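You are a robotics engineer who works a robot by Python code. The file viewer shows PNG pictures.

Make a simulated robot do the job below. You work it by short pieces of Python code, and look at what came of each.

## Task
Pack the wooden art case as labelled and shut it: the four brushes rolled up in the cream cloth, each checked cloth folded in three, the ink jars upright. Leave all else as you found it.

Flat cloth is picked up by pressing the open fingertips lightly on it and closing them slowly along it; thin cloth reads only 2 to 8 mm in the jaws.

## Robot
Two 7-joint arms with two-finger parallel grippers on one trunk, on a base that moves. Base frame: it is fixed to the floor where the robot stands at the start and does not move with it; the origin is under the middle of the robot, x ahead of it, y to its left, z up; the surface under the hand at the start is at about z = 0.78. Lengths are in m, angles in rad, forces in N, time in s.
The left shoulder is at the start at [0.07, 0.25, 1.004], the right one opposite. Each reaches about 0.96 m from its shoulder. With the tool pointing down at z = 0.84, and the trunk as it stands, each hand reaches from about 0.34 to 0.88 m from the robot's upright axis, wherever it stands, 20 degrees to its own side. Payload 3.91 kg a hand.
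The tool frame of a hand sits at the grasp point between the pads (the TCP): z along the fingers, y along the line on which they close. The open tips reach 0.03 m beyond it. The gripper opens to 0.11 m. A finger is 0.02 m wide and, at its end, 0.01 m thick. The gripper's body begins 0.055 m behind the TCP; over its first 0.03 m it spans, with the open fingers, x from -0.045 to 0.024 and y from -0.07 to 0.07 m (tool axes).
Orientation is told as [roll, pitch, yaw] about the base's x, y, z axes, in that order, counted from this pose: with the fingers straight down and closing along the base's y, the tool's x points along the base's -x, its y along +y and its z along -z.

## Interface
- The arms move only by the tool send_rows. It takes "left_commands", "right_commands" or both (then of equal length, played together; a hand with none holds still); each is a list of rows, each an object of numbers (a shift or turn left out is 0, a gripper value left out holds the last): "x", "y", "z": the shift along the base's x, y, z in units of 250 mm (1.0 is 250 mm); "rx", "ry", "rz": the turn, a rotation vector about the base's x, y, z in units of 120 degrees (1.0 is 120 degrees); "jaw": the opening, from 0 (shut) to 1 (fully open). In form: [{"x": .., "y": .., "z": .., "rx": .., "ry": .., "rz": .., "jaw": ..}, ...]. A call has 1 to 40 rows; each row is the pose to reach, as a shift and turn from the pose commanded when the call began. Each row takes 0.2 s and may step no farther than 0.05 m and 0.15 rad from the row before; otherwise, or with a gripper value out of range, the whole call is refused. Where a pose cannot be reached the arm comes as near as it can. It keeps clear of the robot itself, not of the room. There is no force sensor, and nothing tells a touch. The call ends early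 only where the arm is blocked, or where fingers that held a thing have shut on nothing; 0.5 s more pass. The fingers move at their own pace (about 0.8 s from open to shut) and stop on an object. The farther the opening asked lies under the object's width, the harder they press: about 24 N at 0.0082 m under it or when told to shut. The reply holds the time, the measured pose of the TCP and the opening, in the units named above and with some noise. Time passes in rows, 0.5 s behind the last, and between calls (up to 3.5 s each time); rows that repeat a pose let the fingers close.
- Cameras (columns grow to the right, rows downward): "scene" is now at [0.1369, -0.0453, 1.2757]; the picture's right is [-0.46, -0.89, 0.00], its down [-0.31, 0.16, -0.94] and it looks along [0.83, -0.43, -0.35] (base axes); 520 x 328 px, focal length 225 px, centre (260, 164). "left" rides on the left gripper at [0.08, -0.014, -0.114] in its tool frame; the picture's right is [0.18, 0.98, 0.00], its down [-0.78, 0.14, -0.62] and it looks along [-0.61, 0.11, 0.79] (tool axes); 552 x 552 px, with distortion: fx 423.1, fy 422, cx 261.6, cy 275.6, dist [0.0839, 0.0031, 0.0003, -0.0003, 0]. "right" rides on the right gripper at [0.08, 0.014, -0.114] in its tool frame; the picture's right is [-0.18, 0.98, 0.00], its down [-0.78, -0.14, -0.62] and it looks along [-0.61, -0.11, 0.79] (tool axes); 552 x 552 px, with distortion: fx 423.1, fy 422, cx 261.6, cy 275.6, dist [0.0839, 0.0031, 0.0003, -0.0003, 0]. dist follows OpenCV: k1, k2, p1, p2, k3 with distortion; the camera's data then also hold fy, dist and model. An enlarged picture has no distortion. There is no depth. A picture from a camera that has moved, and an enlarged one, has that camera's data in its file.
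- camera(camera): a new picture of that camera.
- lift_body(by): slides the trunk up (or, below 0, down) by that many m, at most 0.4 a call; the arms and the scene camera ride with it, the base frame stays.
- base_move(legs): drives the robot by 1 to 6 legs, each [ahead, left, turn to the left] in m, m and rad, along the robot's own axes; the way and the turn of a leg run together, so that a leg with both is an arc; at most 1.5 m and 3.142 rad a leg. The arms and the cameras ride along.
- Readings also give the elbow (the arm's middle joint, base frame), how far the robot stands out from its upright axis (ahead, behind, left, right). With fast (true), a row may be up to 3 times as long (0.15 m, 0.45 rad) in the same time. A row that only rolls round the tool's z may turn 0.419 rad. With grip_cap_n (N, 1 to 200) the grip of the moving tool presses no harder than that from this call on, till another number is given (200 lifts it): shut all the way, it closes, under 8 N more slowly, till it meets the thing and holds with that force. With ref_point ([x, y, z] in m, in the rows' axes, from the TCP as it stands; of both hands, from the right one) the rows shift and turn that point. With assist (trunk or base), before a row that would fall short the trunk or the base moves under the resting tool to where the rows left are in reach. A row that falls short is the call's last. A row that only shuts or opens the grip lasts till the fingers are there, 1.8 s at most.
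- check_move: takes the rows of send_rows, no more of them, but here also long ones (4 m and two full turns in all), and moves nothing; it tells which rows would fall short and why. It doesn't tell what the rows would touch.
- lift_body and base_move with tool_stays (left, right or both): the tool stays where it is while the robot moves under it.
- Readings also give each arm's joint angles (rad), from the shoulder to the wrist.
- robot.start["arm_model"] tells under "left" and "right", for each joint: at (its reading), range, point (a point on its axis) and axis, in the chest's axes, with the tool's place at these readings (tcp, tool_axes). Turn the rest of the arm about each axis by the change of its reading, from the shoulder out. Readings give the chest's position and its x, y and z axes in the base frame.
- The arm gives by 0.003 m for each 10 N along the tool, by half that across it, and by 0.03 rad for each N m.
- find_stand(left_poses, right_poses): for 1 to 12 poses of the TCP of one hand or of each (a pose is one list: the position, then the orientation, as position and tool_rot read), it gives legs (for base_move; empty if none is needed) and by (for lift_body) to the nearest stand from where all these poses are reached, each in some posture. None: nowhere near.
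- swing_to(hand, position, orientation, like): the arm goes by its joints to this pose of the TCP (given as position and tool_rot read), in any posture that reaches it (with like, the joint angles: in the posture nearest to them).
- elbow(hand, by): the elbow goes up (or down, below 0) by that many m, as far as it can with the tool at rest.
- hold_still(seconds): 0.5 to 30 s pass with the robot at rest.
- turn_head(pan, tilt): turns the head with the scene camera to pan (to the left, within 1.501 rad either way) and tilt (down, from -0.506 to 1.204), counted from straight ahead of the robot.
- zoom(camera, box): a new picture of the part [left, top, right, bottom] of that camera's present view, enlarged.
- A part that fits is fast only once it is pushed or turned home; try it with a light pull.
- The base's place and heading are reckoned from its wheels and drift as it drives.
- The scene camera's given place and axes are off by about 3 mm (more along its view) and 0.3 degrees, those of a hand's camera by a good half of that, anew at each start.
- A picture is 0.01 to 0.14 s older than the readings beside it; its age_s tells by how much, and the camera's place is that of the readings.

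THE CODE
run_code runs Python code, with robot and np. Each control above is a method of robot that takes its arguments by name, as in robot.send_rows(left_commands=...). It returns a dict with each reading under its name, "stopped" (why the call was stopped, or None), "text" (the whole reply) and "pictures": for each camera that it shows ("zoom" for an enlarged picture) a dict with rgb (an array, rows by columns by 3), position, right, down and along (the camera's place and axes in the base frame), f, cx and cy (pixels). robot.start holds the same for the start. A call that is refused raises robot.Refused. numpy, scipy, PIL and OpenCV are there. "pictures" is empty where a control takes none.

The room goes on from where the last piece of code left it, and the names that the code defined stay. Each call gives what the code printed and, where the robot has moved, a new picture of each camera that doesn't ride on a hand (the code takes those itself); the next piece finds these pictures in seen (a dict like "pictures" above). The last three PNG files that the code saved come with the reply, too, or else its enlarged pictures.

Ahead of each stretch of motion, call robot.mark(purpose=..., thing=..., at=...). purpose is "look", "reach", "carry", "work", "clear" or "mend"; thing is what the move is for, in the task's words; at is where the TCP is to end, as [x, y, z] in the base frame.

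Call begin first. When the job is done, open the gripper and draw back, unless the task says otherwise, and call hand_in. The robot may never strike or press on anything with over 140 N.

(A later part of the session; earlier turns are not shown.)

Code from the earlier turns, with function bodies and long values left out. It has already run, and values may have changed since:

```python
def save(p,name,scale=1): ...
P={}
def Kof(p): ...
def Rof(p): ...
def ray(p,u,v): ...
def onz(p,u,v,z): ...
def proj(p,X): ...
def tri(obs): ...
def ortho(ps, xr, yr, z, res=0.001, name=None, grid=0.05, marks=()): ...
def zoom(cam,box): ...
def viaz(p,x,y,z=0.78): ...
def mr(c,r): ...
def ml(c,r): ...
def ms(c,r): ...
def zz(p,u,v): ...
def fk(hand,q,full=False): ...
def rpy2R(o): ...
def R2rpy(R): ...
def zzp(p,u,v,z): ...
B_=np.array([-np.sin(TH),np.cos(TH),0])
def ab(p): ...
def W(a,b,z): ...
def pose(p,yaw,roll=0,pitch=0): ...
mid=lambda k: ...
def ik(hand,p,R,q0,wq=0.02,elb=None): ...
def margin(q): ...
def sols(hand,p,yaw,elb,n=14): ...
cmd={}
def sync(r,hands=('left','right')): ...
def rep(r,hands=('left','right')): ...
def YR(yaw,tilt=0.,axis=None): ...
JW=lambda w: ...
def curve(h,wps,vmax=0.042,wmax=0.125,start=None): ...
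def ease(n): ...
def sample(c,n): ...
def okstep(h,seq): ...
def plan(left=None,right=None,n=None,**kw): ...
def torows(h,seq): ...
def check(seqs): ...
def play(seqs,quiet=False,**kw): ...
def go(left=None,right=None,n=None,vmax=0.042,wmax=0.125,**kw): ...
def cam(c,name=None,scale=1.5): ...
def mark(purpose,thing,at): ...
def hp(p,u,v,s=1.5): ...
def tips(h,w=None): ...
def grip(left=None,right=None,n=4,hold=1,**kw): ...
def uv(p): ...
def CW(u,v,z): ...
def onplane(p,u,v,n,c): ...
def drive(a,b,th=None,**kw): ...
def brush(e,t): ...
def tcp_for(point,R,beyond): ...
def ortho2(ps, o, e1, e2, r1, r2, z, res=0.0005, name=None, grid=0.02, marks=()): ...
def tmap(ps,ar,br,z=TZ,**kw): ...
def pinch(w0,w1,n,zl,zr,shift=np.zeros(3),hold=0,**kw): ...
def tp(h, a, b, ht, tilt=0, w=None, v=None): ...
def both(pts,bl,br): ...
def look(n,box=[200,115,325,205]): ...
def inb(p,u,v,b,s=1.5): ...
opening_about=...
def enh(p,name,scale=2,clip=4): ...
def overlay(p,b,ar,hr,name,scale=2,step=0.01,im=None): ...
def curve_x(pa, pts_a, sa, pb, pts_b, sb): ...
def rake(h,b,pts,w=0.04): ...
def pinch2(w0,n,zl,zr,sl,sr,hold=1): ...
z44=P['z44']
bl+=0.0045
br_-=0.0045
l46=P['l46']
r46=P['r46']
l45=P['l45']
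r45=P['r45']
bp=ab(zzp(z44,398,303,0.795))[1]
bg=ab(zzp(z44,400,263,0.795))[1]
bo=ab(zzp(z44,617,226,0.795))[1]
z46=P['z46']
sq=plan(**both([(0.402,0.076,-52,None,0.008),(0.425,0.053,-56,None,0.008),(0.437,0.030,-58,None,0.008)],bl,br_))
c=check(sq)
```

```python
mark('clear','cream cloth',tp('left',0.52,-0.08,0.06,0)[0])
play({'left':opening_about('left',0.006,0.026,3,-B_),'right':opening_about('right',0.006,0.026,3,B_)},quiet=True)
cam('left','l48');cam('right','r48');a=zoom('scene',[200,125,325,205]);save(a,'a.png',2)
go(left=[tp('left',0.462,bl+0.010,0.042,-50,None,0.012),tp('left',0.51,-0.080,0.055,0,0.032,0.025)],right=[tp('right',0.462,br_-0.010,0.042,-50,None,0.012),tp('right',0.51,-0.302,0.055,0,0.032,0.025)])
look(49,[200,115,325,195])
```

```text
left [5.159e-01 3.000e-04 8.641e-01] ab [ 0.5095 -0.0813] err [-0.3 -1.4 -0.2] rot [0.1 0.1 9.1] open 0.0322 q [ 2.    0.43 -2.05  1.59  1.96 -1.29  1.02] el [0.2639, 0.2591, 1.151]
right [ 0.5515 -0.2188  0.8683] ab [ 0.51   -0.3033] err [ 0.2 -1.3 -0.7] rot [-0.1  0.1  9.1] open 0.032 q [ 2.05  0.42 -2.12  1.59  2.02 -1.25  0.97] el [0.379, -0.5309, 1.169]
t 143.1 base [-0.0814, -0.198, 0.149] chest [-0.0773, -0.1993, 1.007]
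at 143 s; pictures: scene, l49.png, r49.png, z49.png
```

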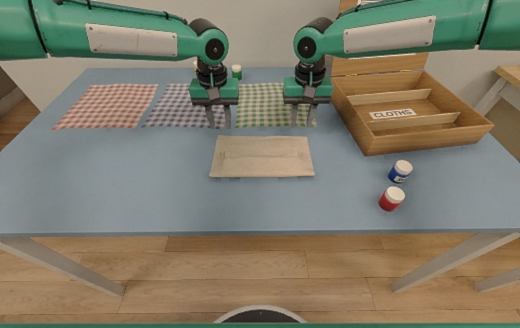

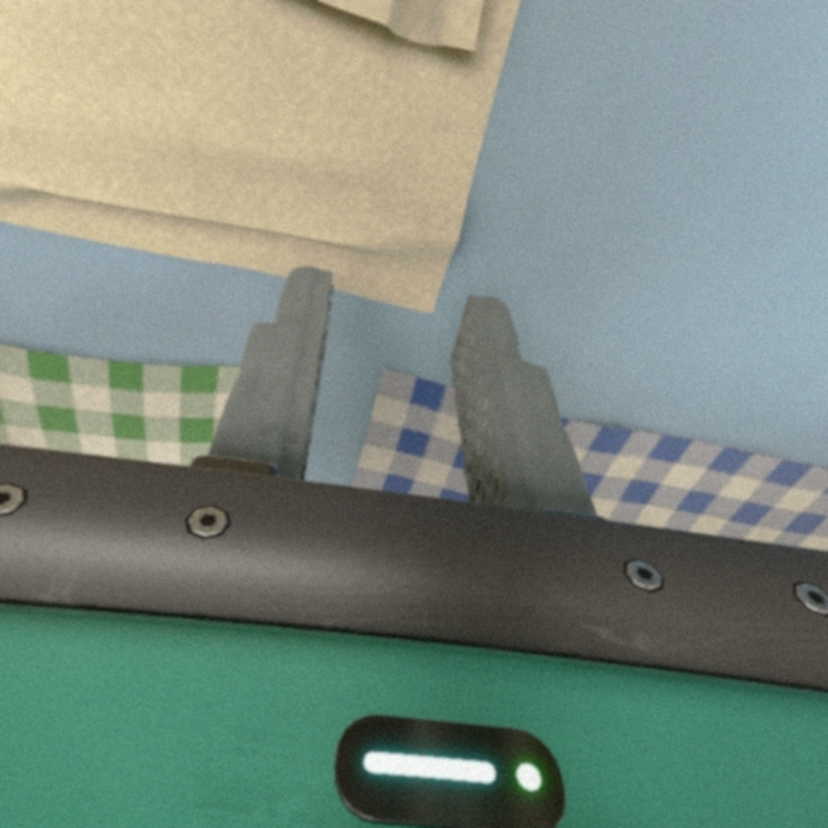

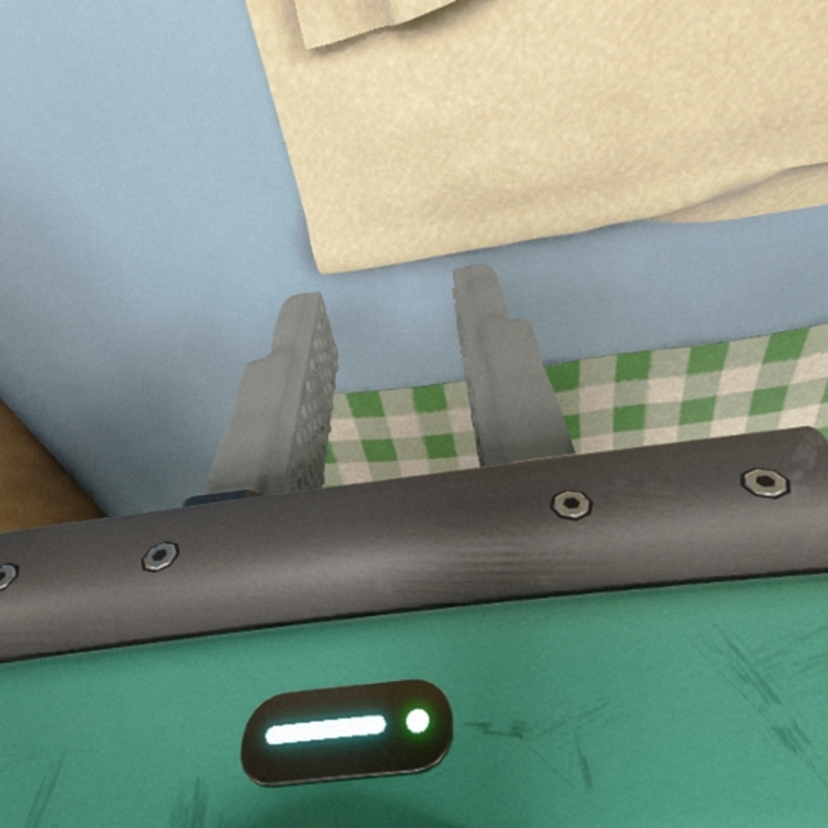

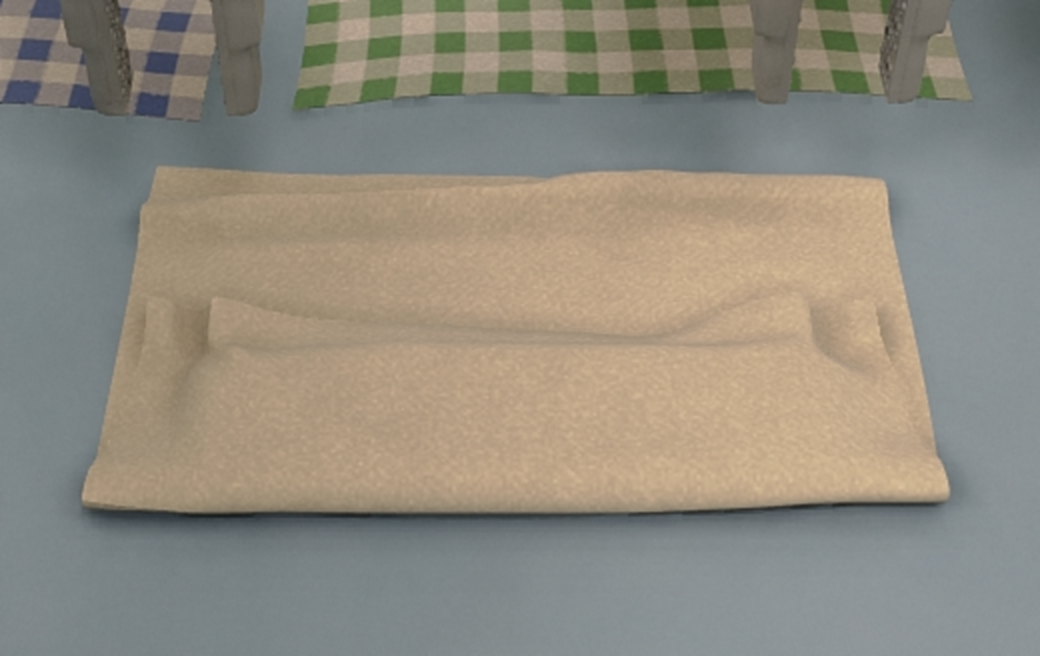

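```python
l49,r49,z49=P['l49'],P['r49'],P['z49']
print('L corner',ab(onz(*hp(l49,434,312),0.780)),'L edge',ab(onz(*hp(l49,340,292),0.780)),'ridge',ab(onz(*hp(l49,380,246),0.786)),'flap corner',ab(onz(*hp(l49,476,50),0.783)))
print('R corner',ab(onz(*hp(r49,322,273),0.786)),'R edge',ab(onz(*hp(r49,460,257),0.786)),ab(onz(*hp(r49,640,219),0.786)),ab(onz(*hp(r49,720,222),0.784)),'flap corner',ab(onz(*hp(r49,308,49),0.787)))
print('near',ab(zzp(z49,520,513,0.787)),'far top',ab(zzp(z49,520,345,0.80)))
b=zoom('right',[190,90,552,230]);save(b,'b.png',1.8)
```

```text
L corner [ 0.5336 -0.0623] L edge [ 0.5317 -0.0956] ridge [ 0.5105 -0.0852] flap corner [ 0.4547 -0.0689]
R corner [ 0.5181 -0.3288] R edge [ 0.5206 -0.2829] [ 0.5186 -0.2266] [ 0.5254 -0.2018] flap corner [ 0.4555 -0.3163]
near [ 0.3665 -0.1935] far top [ 0.4245 -0.1942]
at 143 s; pictures: b.png
```

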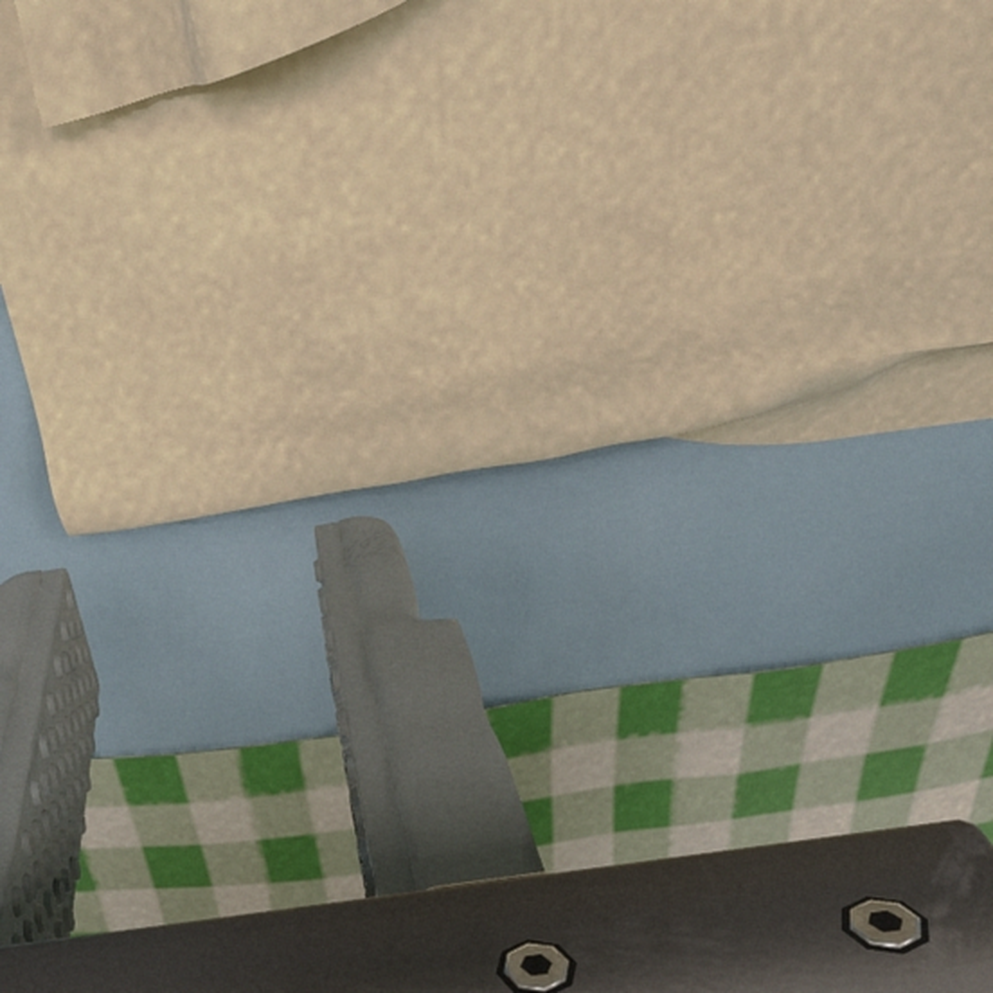

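```python
mark('mend','cream cloth, far edge tucked under',tp('right',0.50,-0.30,0.03)[0])
al=0.533-0.0045;bl=-0.0623-0.007-0.016+0.001
go(right=[tp('right',0.488,-0.295,0.012,0,0.036,0.018),tp('right',0.487,-0.295,-0.0018,0,0.036,0.006),tp('right',0.483,-0.295,-0.0018,0,0.036,0.004),tp('right',0.461,-0.295,-0.0018,0,0.036,0.006),tp('right',0.461,-0.297,0.012,0,0.034,0.008),tp('right',0.492,-0.304,0.035,0,0.032,0.018)],
   left=[tp('left',al,bl,0.03,0,0.032,0.015)])
look(50,[200,115,325,195])
```

```text
left [ 0.5345 -0.0009  0.8391] ab [ 0.5276 -0.0854] err [-0.7 -1.2 -0.2] rot [0.1 0.1 9.1] open 0.0322 q [ 1.95  0.4  -2.06  1.52  1.95 -1.26  0.99] el [0.2771, 0.248, 1.1361]
right [ 0.534  -0.2238  0.8485] ab [ 0.4919 -0.3054] err [ 0.1 -1.4 -0.5] rot [-0.2  0.1  9.2] open 0.032 q [ 2.04  0.44 -2.14  1.66  1.98 -1.21  1.02] el [0.3792, -0.5392, 1.1649]
t 146.5 base [-0.0814, -0.198, 0.149] chest [-0.0774, -0.1994, 1.0069]
at 147 s; pictures: scene, l50.png, r50.png, z50.png
```

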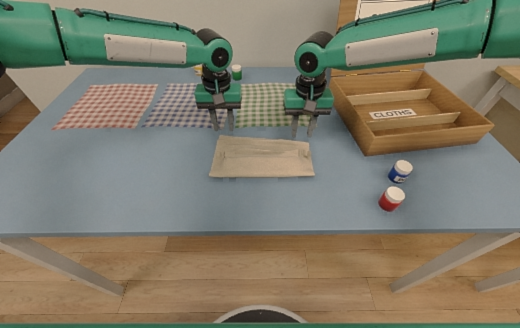

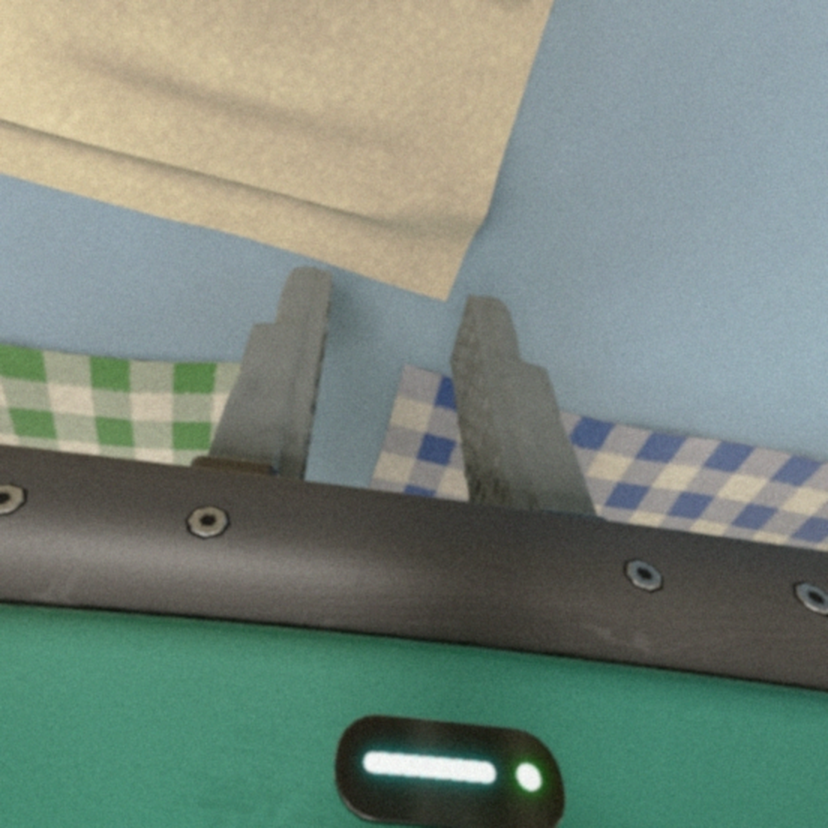

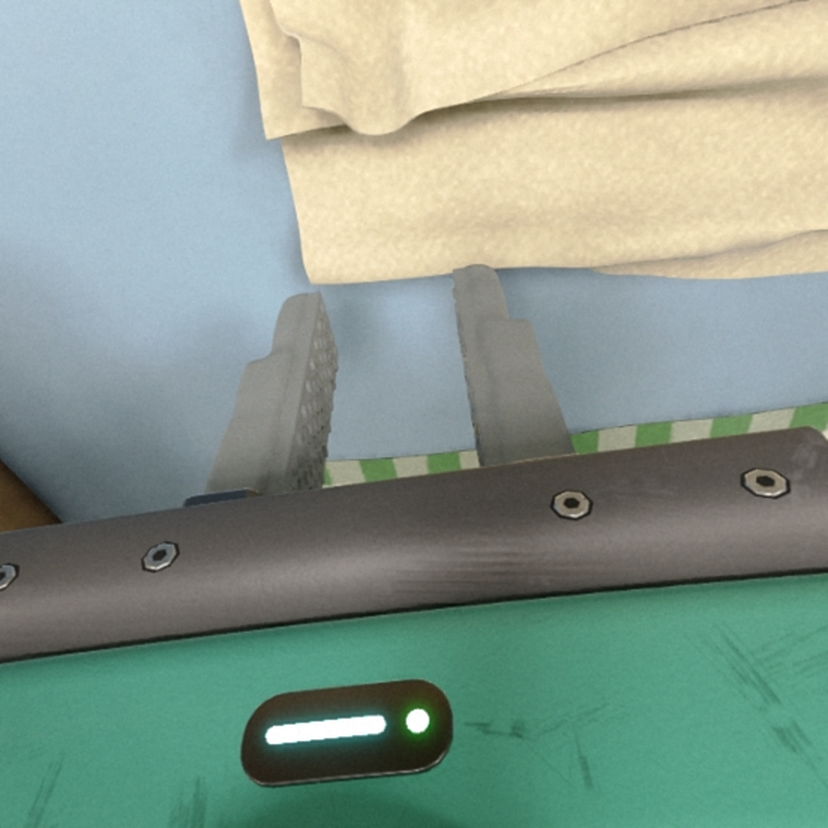

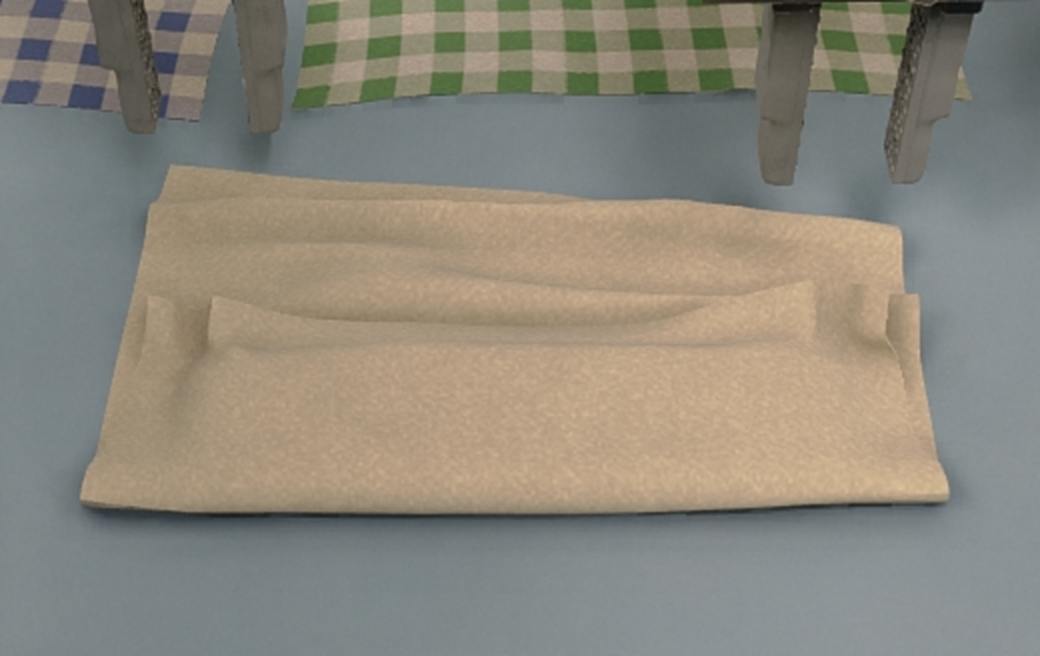

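```python
l50,r50=P['l50'],P['r50']
cl=ab(onz(*hp(l50,446,301),0.780));el=ab(onz(*hp(l50,340,268),0.780))
cr=ab(onz(*hp(r50,311,283),0.786));er=ab(onz(*hp(r50,460,272),0.786));print(cl,el,cr,er)
al=(cl[0]+el[0])/2-0.0050;bl=cl[1]-0.007-0.016+0.001
ar=(cr[0]+er[0])/2-0.0045;br_=cr[1]+0.008+0.016+0.001
mark('reach','far corners of the cream cloth',tp('left',al,bl,0)[0])
r=go(left=[tp('left',al,bl,0.008,0,0.032,0.015),tp('left',al,bl,-0.0025,0,0.032,0.004)],right=[tp('right',ar,br_,0.008,0,0.032,0.015),tp('right',ar,br_,-0.0015,0,0.032,0.004)])
look(51,[200,115,325,195])
```

```text
[ 0.5341 -0.0681] [ 0.5292 -0.1009] [ 0.4941 -0.3311] [ 0.4985 -0.2862]
left [ 0.5335 -0.0074  0.8096] ab [ 0.5256 -0.0917] err [-0.8 -1.7  2.8] rot [0.  0.  9.2] open 0.0313 q [ 1.9   0.38 -2.08  1.53  1.91 -1.22  1.01] el [0.285, 0.243, 1.1209]
right [ 0.5339 -0.2258  0.8144] ab [ 0.4915 -0.3074] err [-0.1 -1.3  1.9] rot [-0.2 -0.1  9.2] open 0.032 q [ 2.    0.43 -2.17  1.67  1.95 -1.15  1.03] el [0.3861, -0.5351, 1.1511]
t 148.3 base [-0.0814, -0.198, 0.149] chest [-0.0784, -0.1995, 1.0068]
at 148 s; pictures: scene, l51.png, r51.png, z51.png
```

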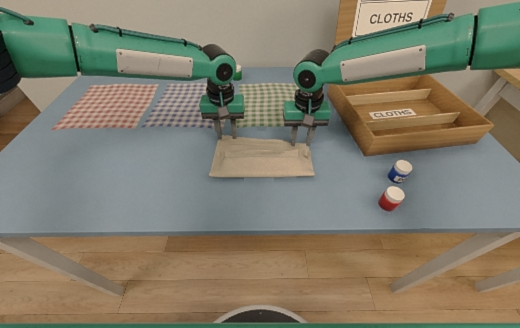

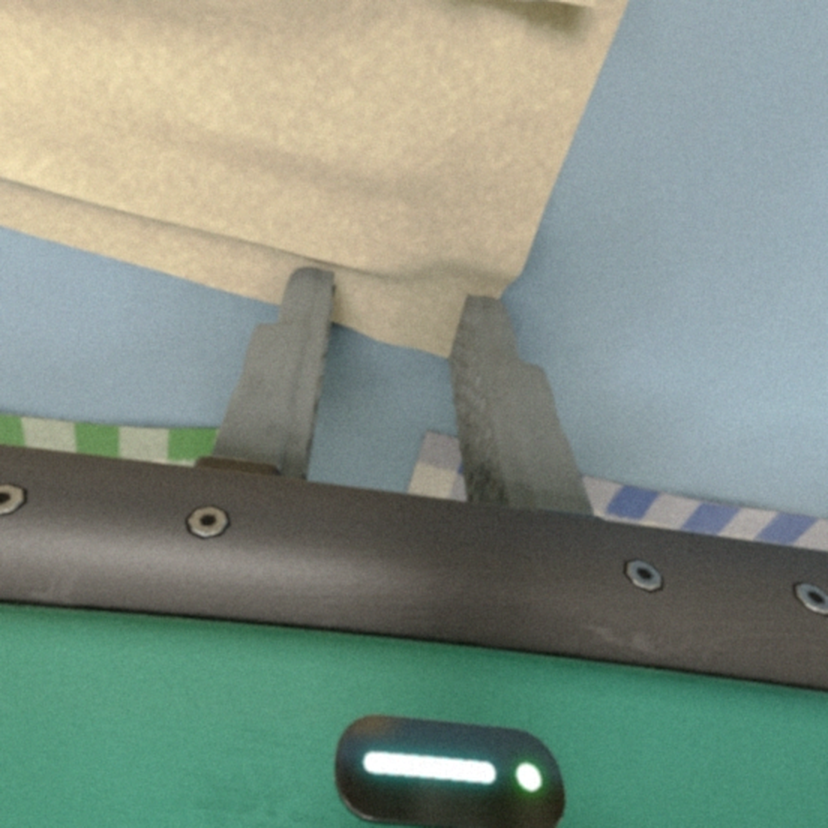

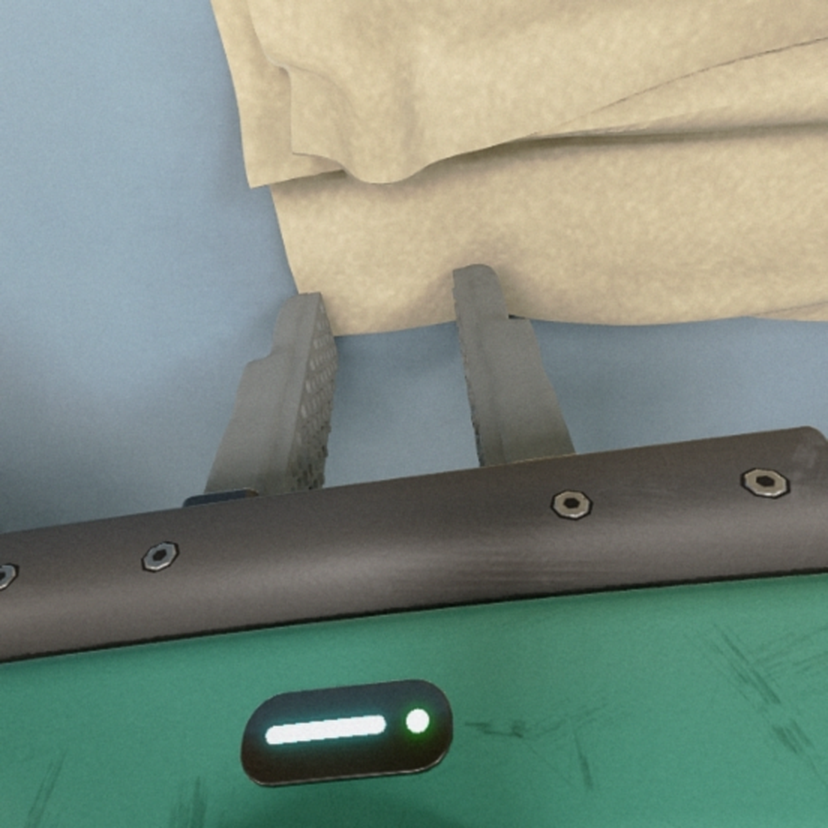

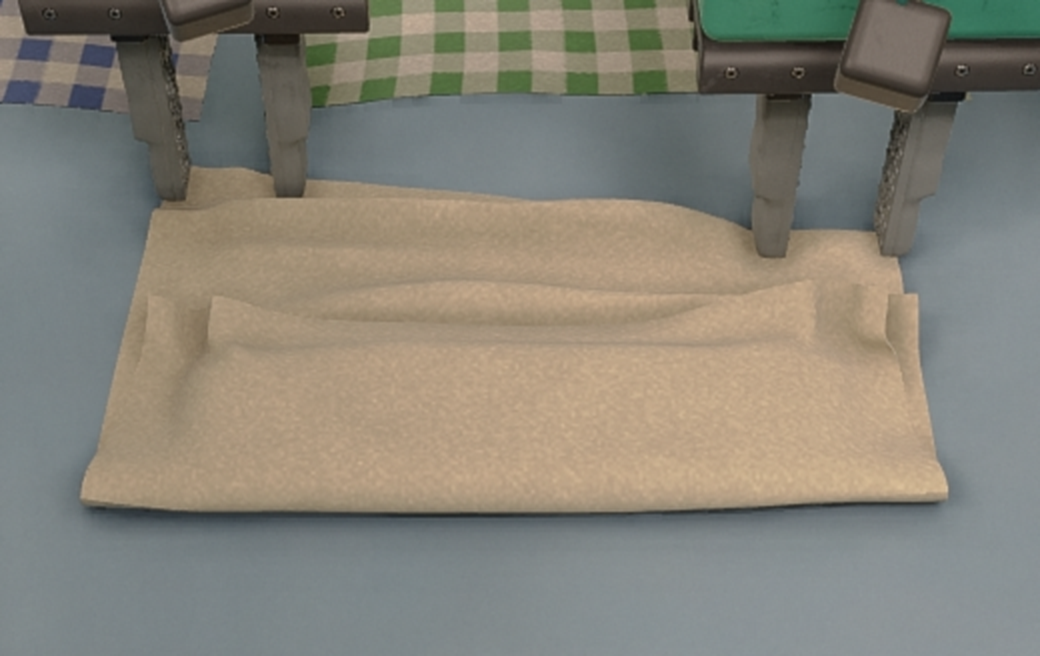

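```python
mark('work','cream cloth, rolled round the brushes',tp('left',0.355,bl-0.009,0.02,45)[0])
r=pinch2(0.032,8,cmd['left'][0][2],cmd['right'][0][2]-0.0003,-0.013*B_,0.012*B_)
bl-=0.013-0.004;br_+=0.012-0.004
go(left=[tp('left',0.527,bl-0.002,0.018,0,None,0.008),tp('left',0.515,bl,0.050,8,None,0.01)],right=[tp('right',0.503,br_+0.002,0.016,0,None,0.008),tp('right',0.497,br_,0.045,8,None,0.01)])
look(52,[200,105,325,195])
```

```text
left [ 0.5361 -0.0198  0.8096] ab [ 0.5262 -0.1043] err [-0.2 -1.3  2.8] rot [-0.1 -0.1  9.3] open 0.0016 q [ 1.91  0.35 -2.08  1.51  1.92 -1.22  1.02] el [0.29, 0.2331, 1.123]
right [ 0.5317 -0.2146  0.8143] ab [ 0.4911 -0.296 ] err [-0.4 -2.   2.1] rot [-0.4 -0.2  9.1] open 0.0025 q [ 2.    0.4  -2.17  1.66  1.95 -1.15  1.05] el [0.3879, -0.5249, 1.151]
t 151.0 base [-0.0814, -0.198, 0.149] chest [-0.0786, -0.1996, 1.0068]
left [ 0.52   -0.0184  0.8595] ab [ 0.5105 -0.1004] err [-0.1 -1.3  0.5] rot [ 0.  -7.9  9.3] open 0.0016 q [ 2.03  0.4  -2.09  1.66  1.85 -1.17  1.14] el [0.2639, 0.248, 1.164]
right [ 0.5332 -0.2185  0.8584] ab [ 0.4919 -0.3001] err [-0.6 -2.1 -0.3] rot [-0.2 -7.9  9. ] open 0.0023 q [ 2.1   0.44 -2.17  1.75  1.88 -1.11  1.12] el [0.3689, -0.5399, 1.184]
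t 153.0 base [-0.0814, -0.198, 0.149] chest [-0.078, -0.1996, 1.0063]
at 153 s; pictures: scene, l52.png, r52.png, z52.png
```

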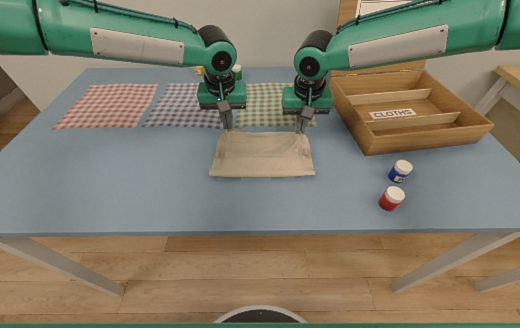

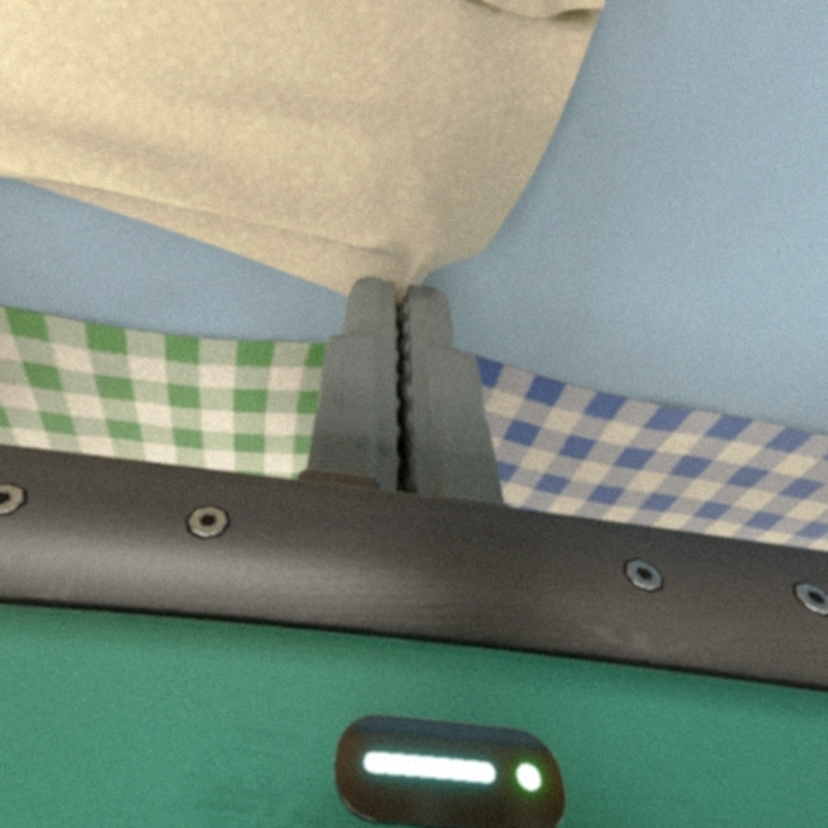

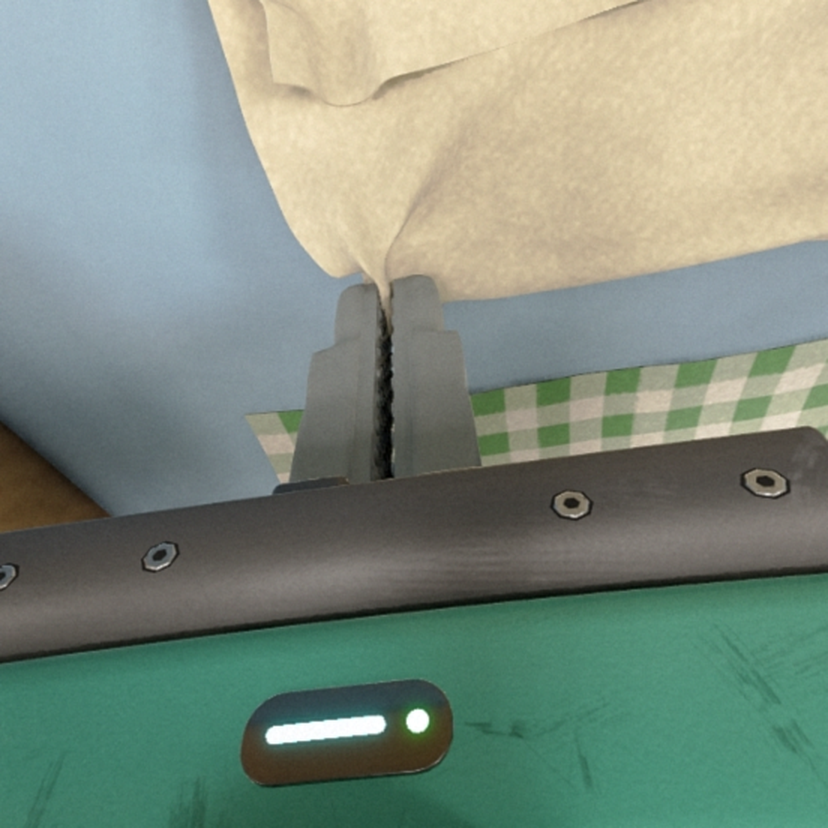

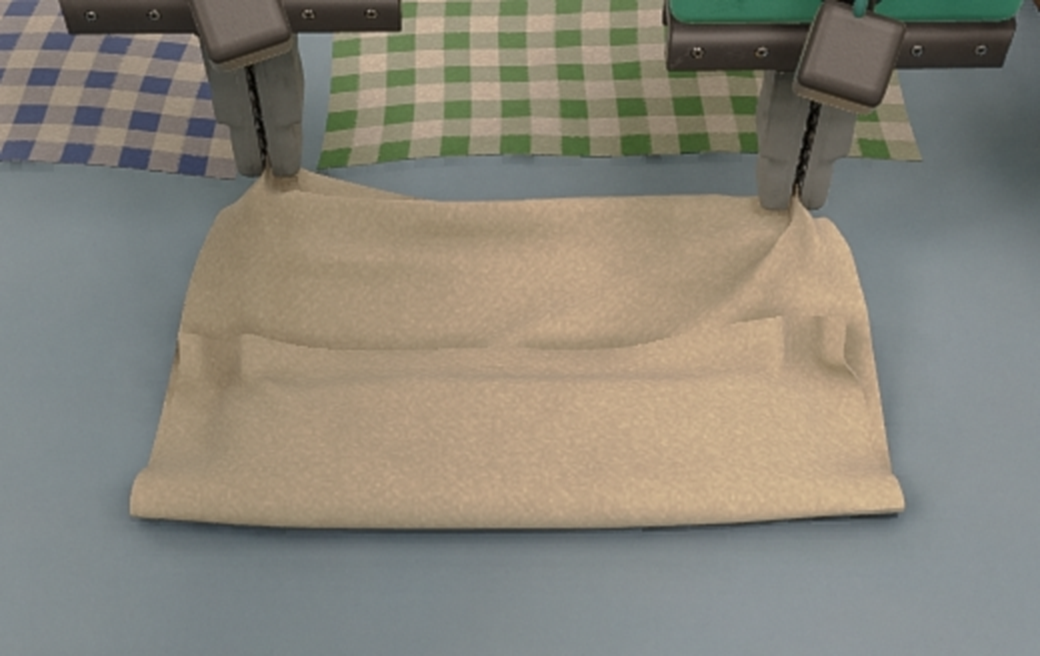

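```python
mark('mend','cream cloth, far edge tucked under',tp('right',0.474,br_,0.004)[0])
go(right=[tp('right',0.505,br_,0.034,15,None,0.008),tp('right',0.490,br_,0.016,10,None,0.007),tp('right',0.472,br_,0.004,5,None,0.007)],
   left=[tp('left',0.523,bl,0.036,10,None,0.008),tp('left',0.514,bl,0.018,8,None,0.007),tp('left',0.503,bl-0.002,0.010,5,None,0.007)],quiet=True)
cam('right','r53')
go(right=[tp('right',0.472,br_-0.005,0.006,5,0.018,0.008),tp('right',0.475,br_-0.006,0.018,3,0.028,0.01),tp('right',0.497,br_-0.006,0.036,0,0.032,0.015)])
look(54,[200,105,325,195])
```

```text
right [ 0.5389 -0.2237  0.8493] ab [ 0.4967 -0.3061] err [ 0.1 -2.  -0.7] rot [0.1 0.  9.3] open 0.0329 q [ 2.01  0.45 -2.1   1.65  1.96 -1.24  1.02] el [0.3821, -0.5429, 1.154]
t 156.9 base [-0.0814, -0.198, 0.149] chest [-0.0777, -0.1992, 1.0071]
at 157 s; pictures: scene, l54.png, r54.png, z54.png
```

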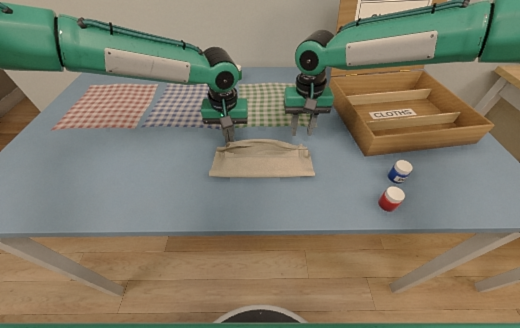

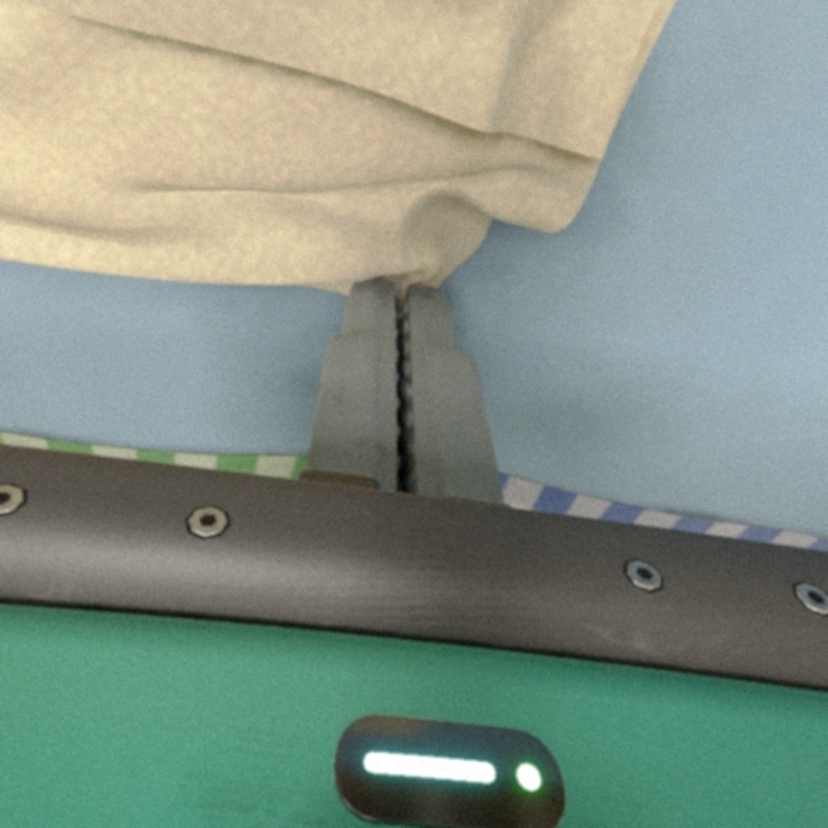

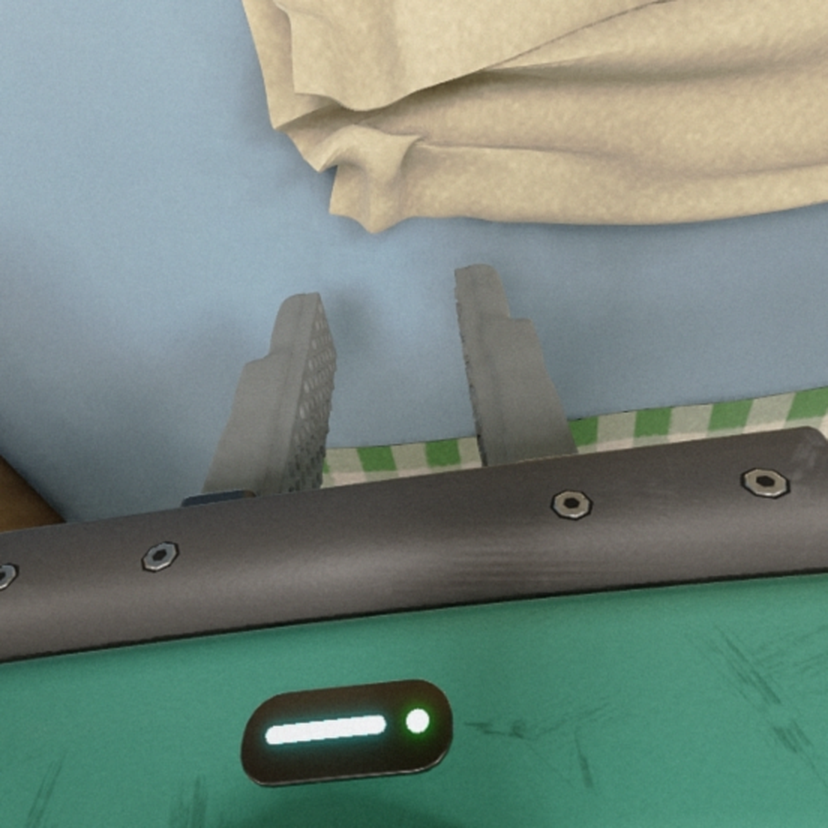

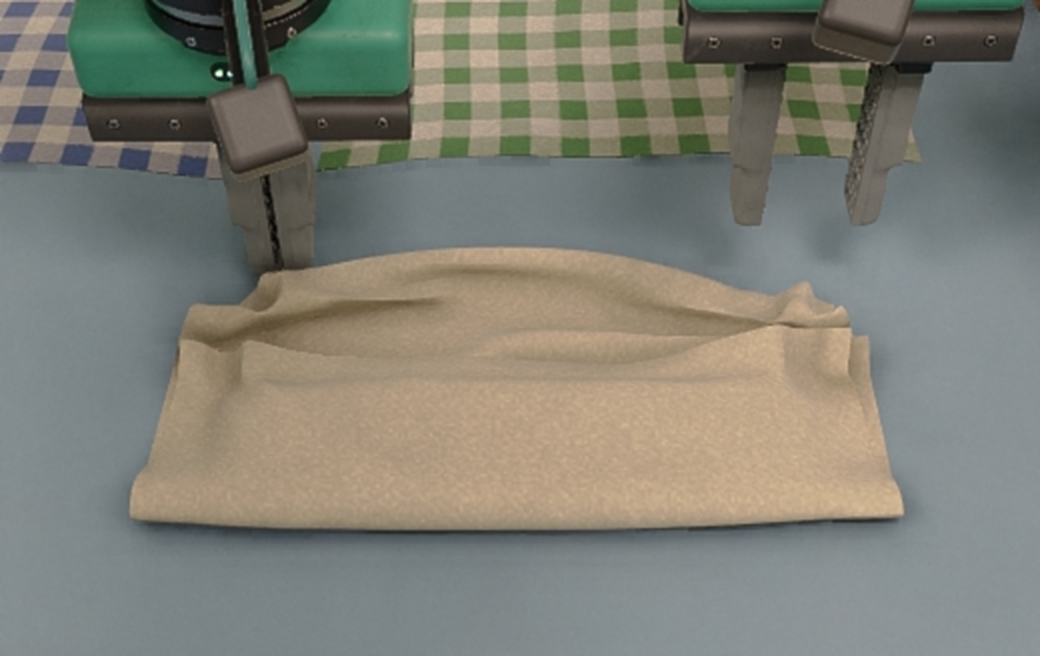

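```python
b=zoom('right',[160,40,400,200]);P['b']=b;save(b,'b.png',1.9)
a=zoom('left',[0,60,420,260]);save(a,'a.png',1.9)
save(P['r53'],'c.png',1.5)
```

```text
at 157 s; pictures: b.png, a.png, c.png
```

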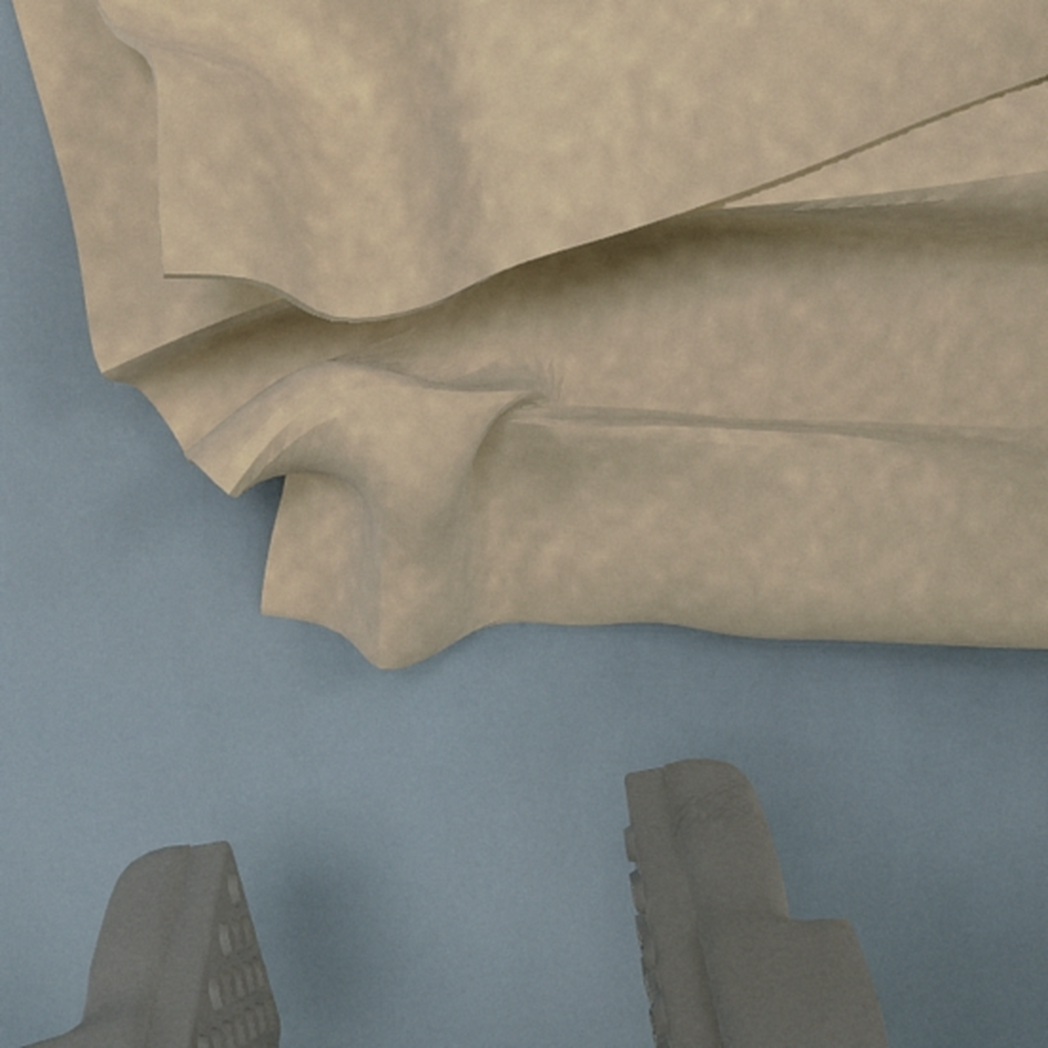

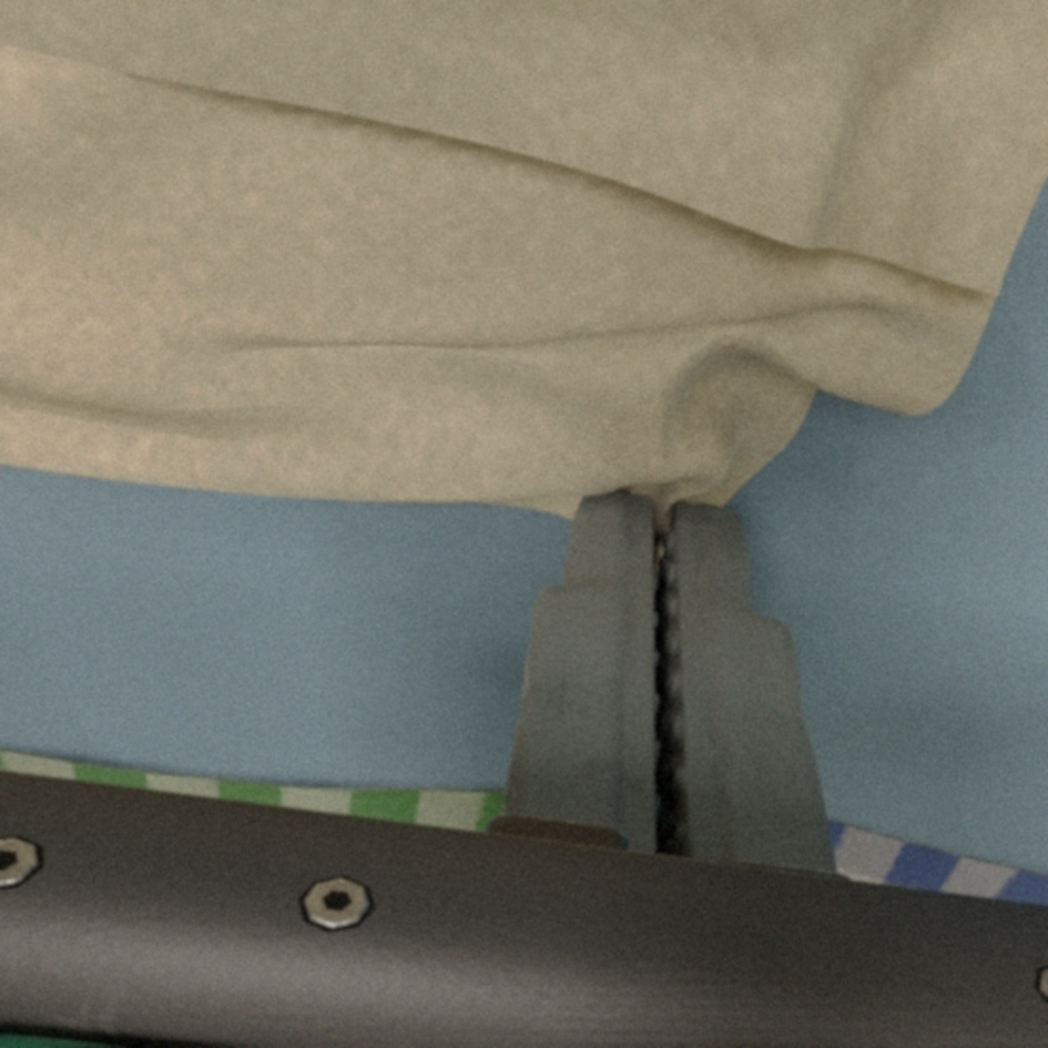

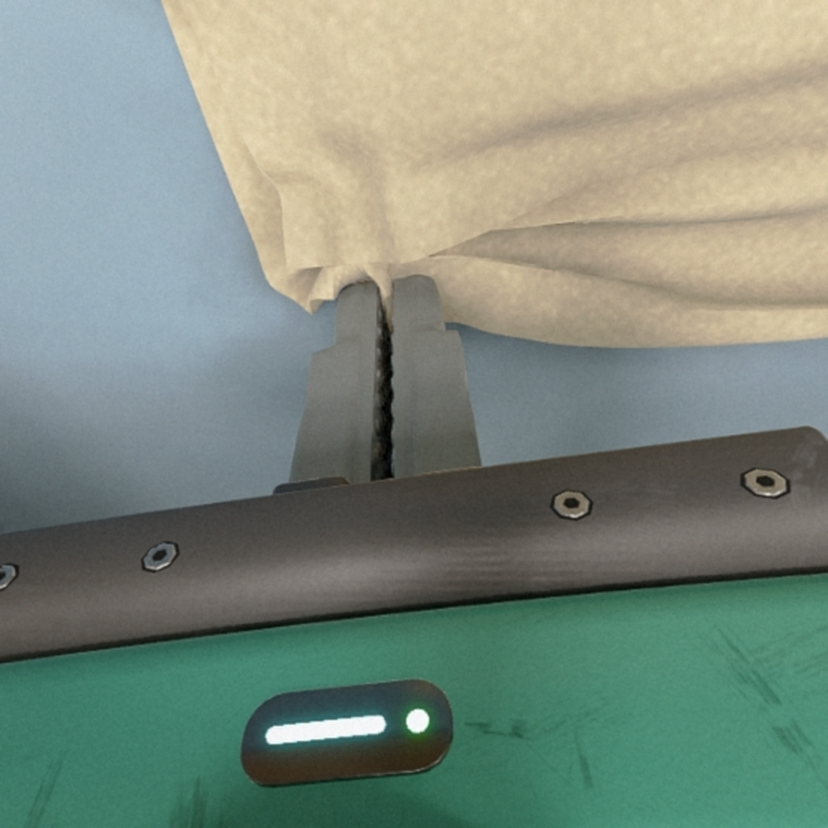

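```python
r54=P['r54']
cr=ab(onz(*hp(r54,330,213),0.786));pk=ab(onz(*hp(r54,376,234),0.792));er=ab(onz(*hp(r54,450,217),0.787));print(cr,pk,er)
ar=(cr[0]+er[0])/2-0.004;br_=pk[1]+0.004
mark('reach','far right corner of the cream cloth',tp('right',ar,br_,0)[0])
go(right=[tp('right',ar+0.003,br_,0.014,0,0.028,0.015),tp('right',ar,br_,-0.0018,0,0.028,0.005)])
mark('work','cream cloth, rolled round the brushes',tp('left',0.355,bl,0.02,45)[0])
r=pinch2(0.028,6,None,cmd['right'][0][2],0*B_,0.004*B_)
br_+=0.004-0.003
if r['right_opening']>0.001:
    go(left=[tp('left',0.523,bl,0.030,5,None,0.008),tp('left',0.505,bl,0.065,12,None,0.01)],right=[tp('right',0.497,br_,0.028,5,None,0.01),tp('right',0.488,br_,0.056,12,None,0.01)])
look(55,[200,105,325,195])
```

```text
[ 0.4792 -0.321 ] [ 0.485  -0.3088] [ 0.4859 -0.2878]
right [ 0.5206 -0.2268  0.814 ] ab [ 0.4782 -0.3063] err [-0.1 -1.5  1.8] rot [0.2 0.  9.2] open 0.0276 q [ 1.97  0.47 -2.12  1.72  1.9  -1.18  1.08] el [0.3861, -0.5479, 1.14]
t 158.9 base [-0.0814, -0.198, 0.149] chest [-0.078, -0.1992, 1.0072]
right [ 0.5201 -0.2232  0.8142] ab [ 0.4783 -0.3026] err [-0.  -1.9  2. ] rot [0.  0.1 9.2] open 0.003 q [ 1.98  0.45 -2.13  1.71  1.91 -1.18  1.08] el [0.3859, -0.543, 1.1431]
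t 161.2 base [-0.0814, -0.198, 0.149] chest [-0.0778, -0.1993, 1.0062]
left [ 0.5072 -0.0203  0.874 ] ab [ 0.4976 -0.1003] err [-1.  -1.3  0.4] rot [  0.  -11.8   9.1] open 0.0016 q [ 2.08  0.42 -2.09  1.75  1.79 -1.15  1.21] el [0.253, 0.2541, 1.179]
right [ 0.5233 -0.2252  0.8695] ab [ 0.4811 -0.3051] err [-0.4 -1.4  0.2] rot [  0.  -11.9   9.2] open 0.0028 q [ 2.11  0.49 -2.13  1.83  1.78 -1.12  1.2 ] el [0.362, -0.5602, 1.1839]
t 163.3 base [-0.0814, -0.198, 0.149] chest [-0.078, -0.1994, 1.0061]
at 163 s; pictures: scene, l55.png, r55.png, z55.png
```

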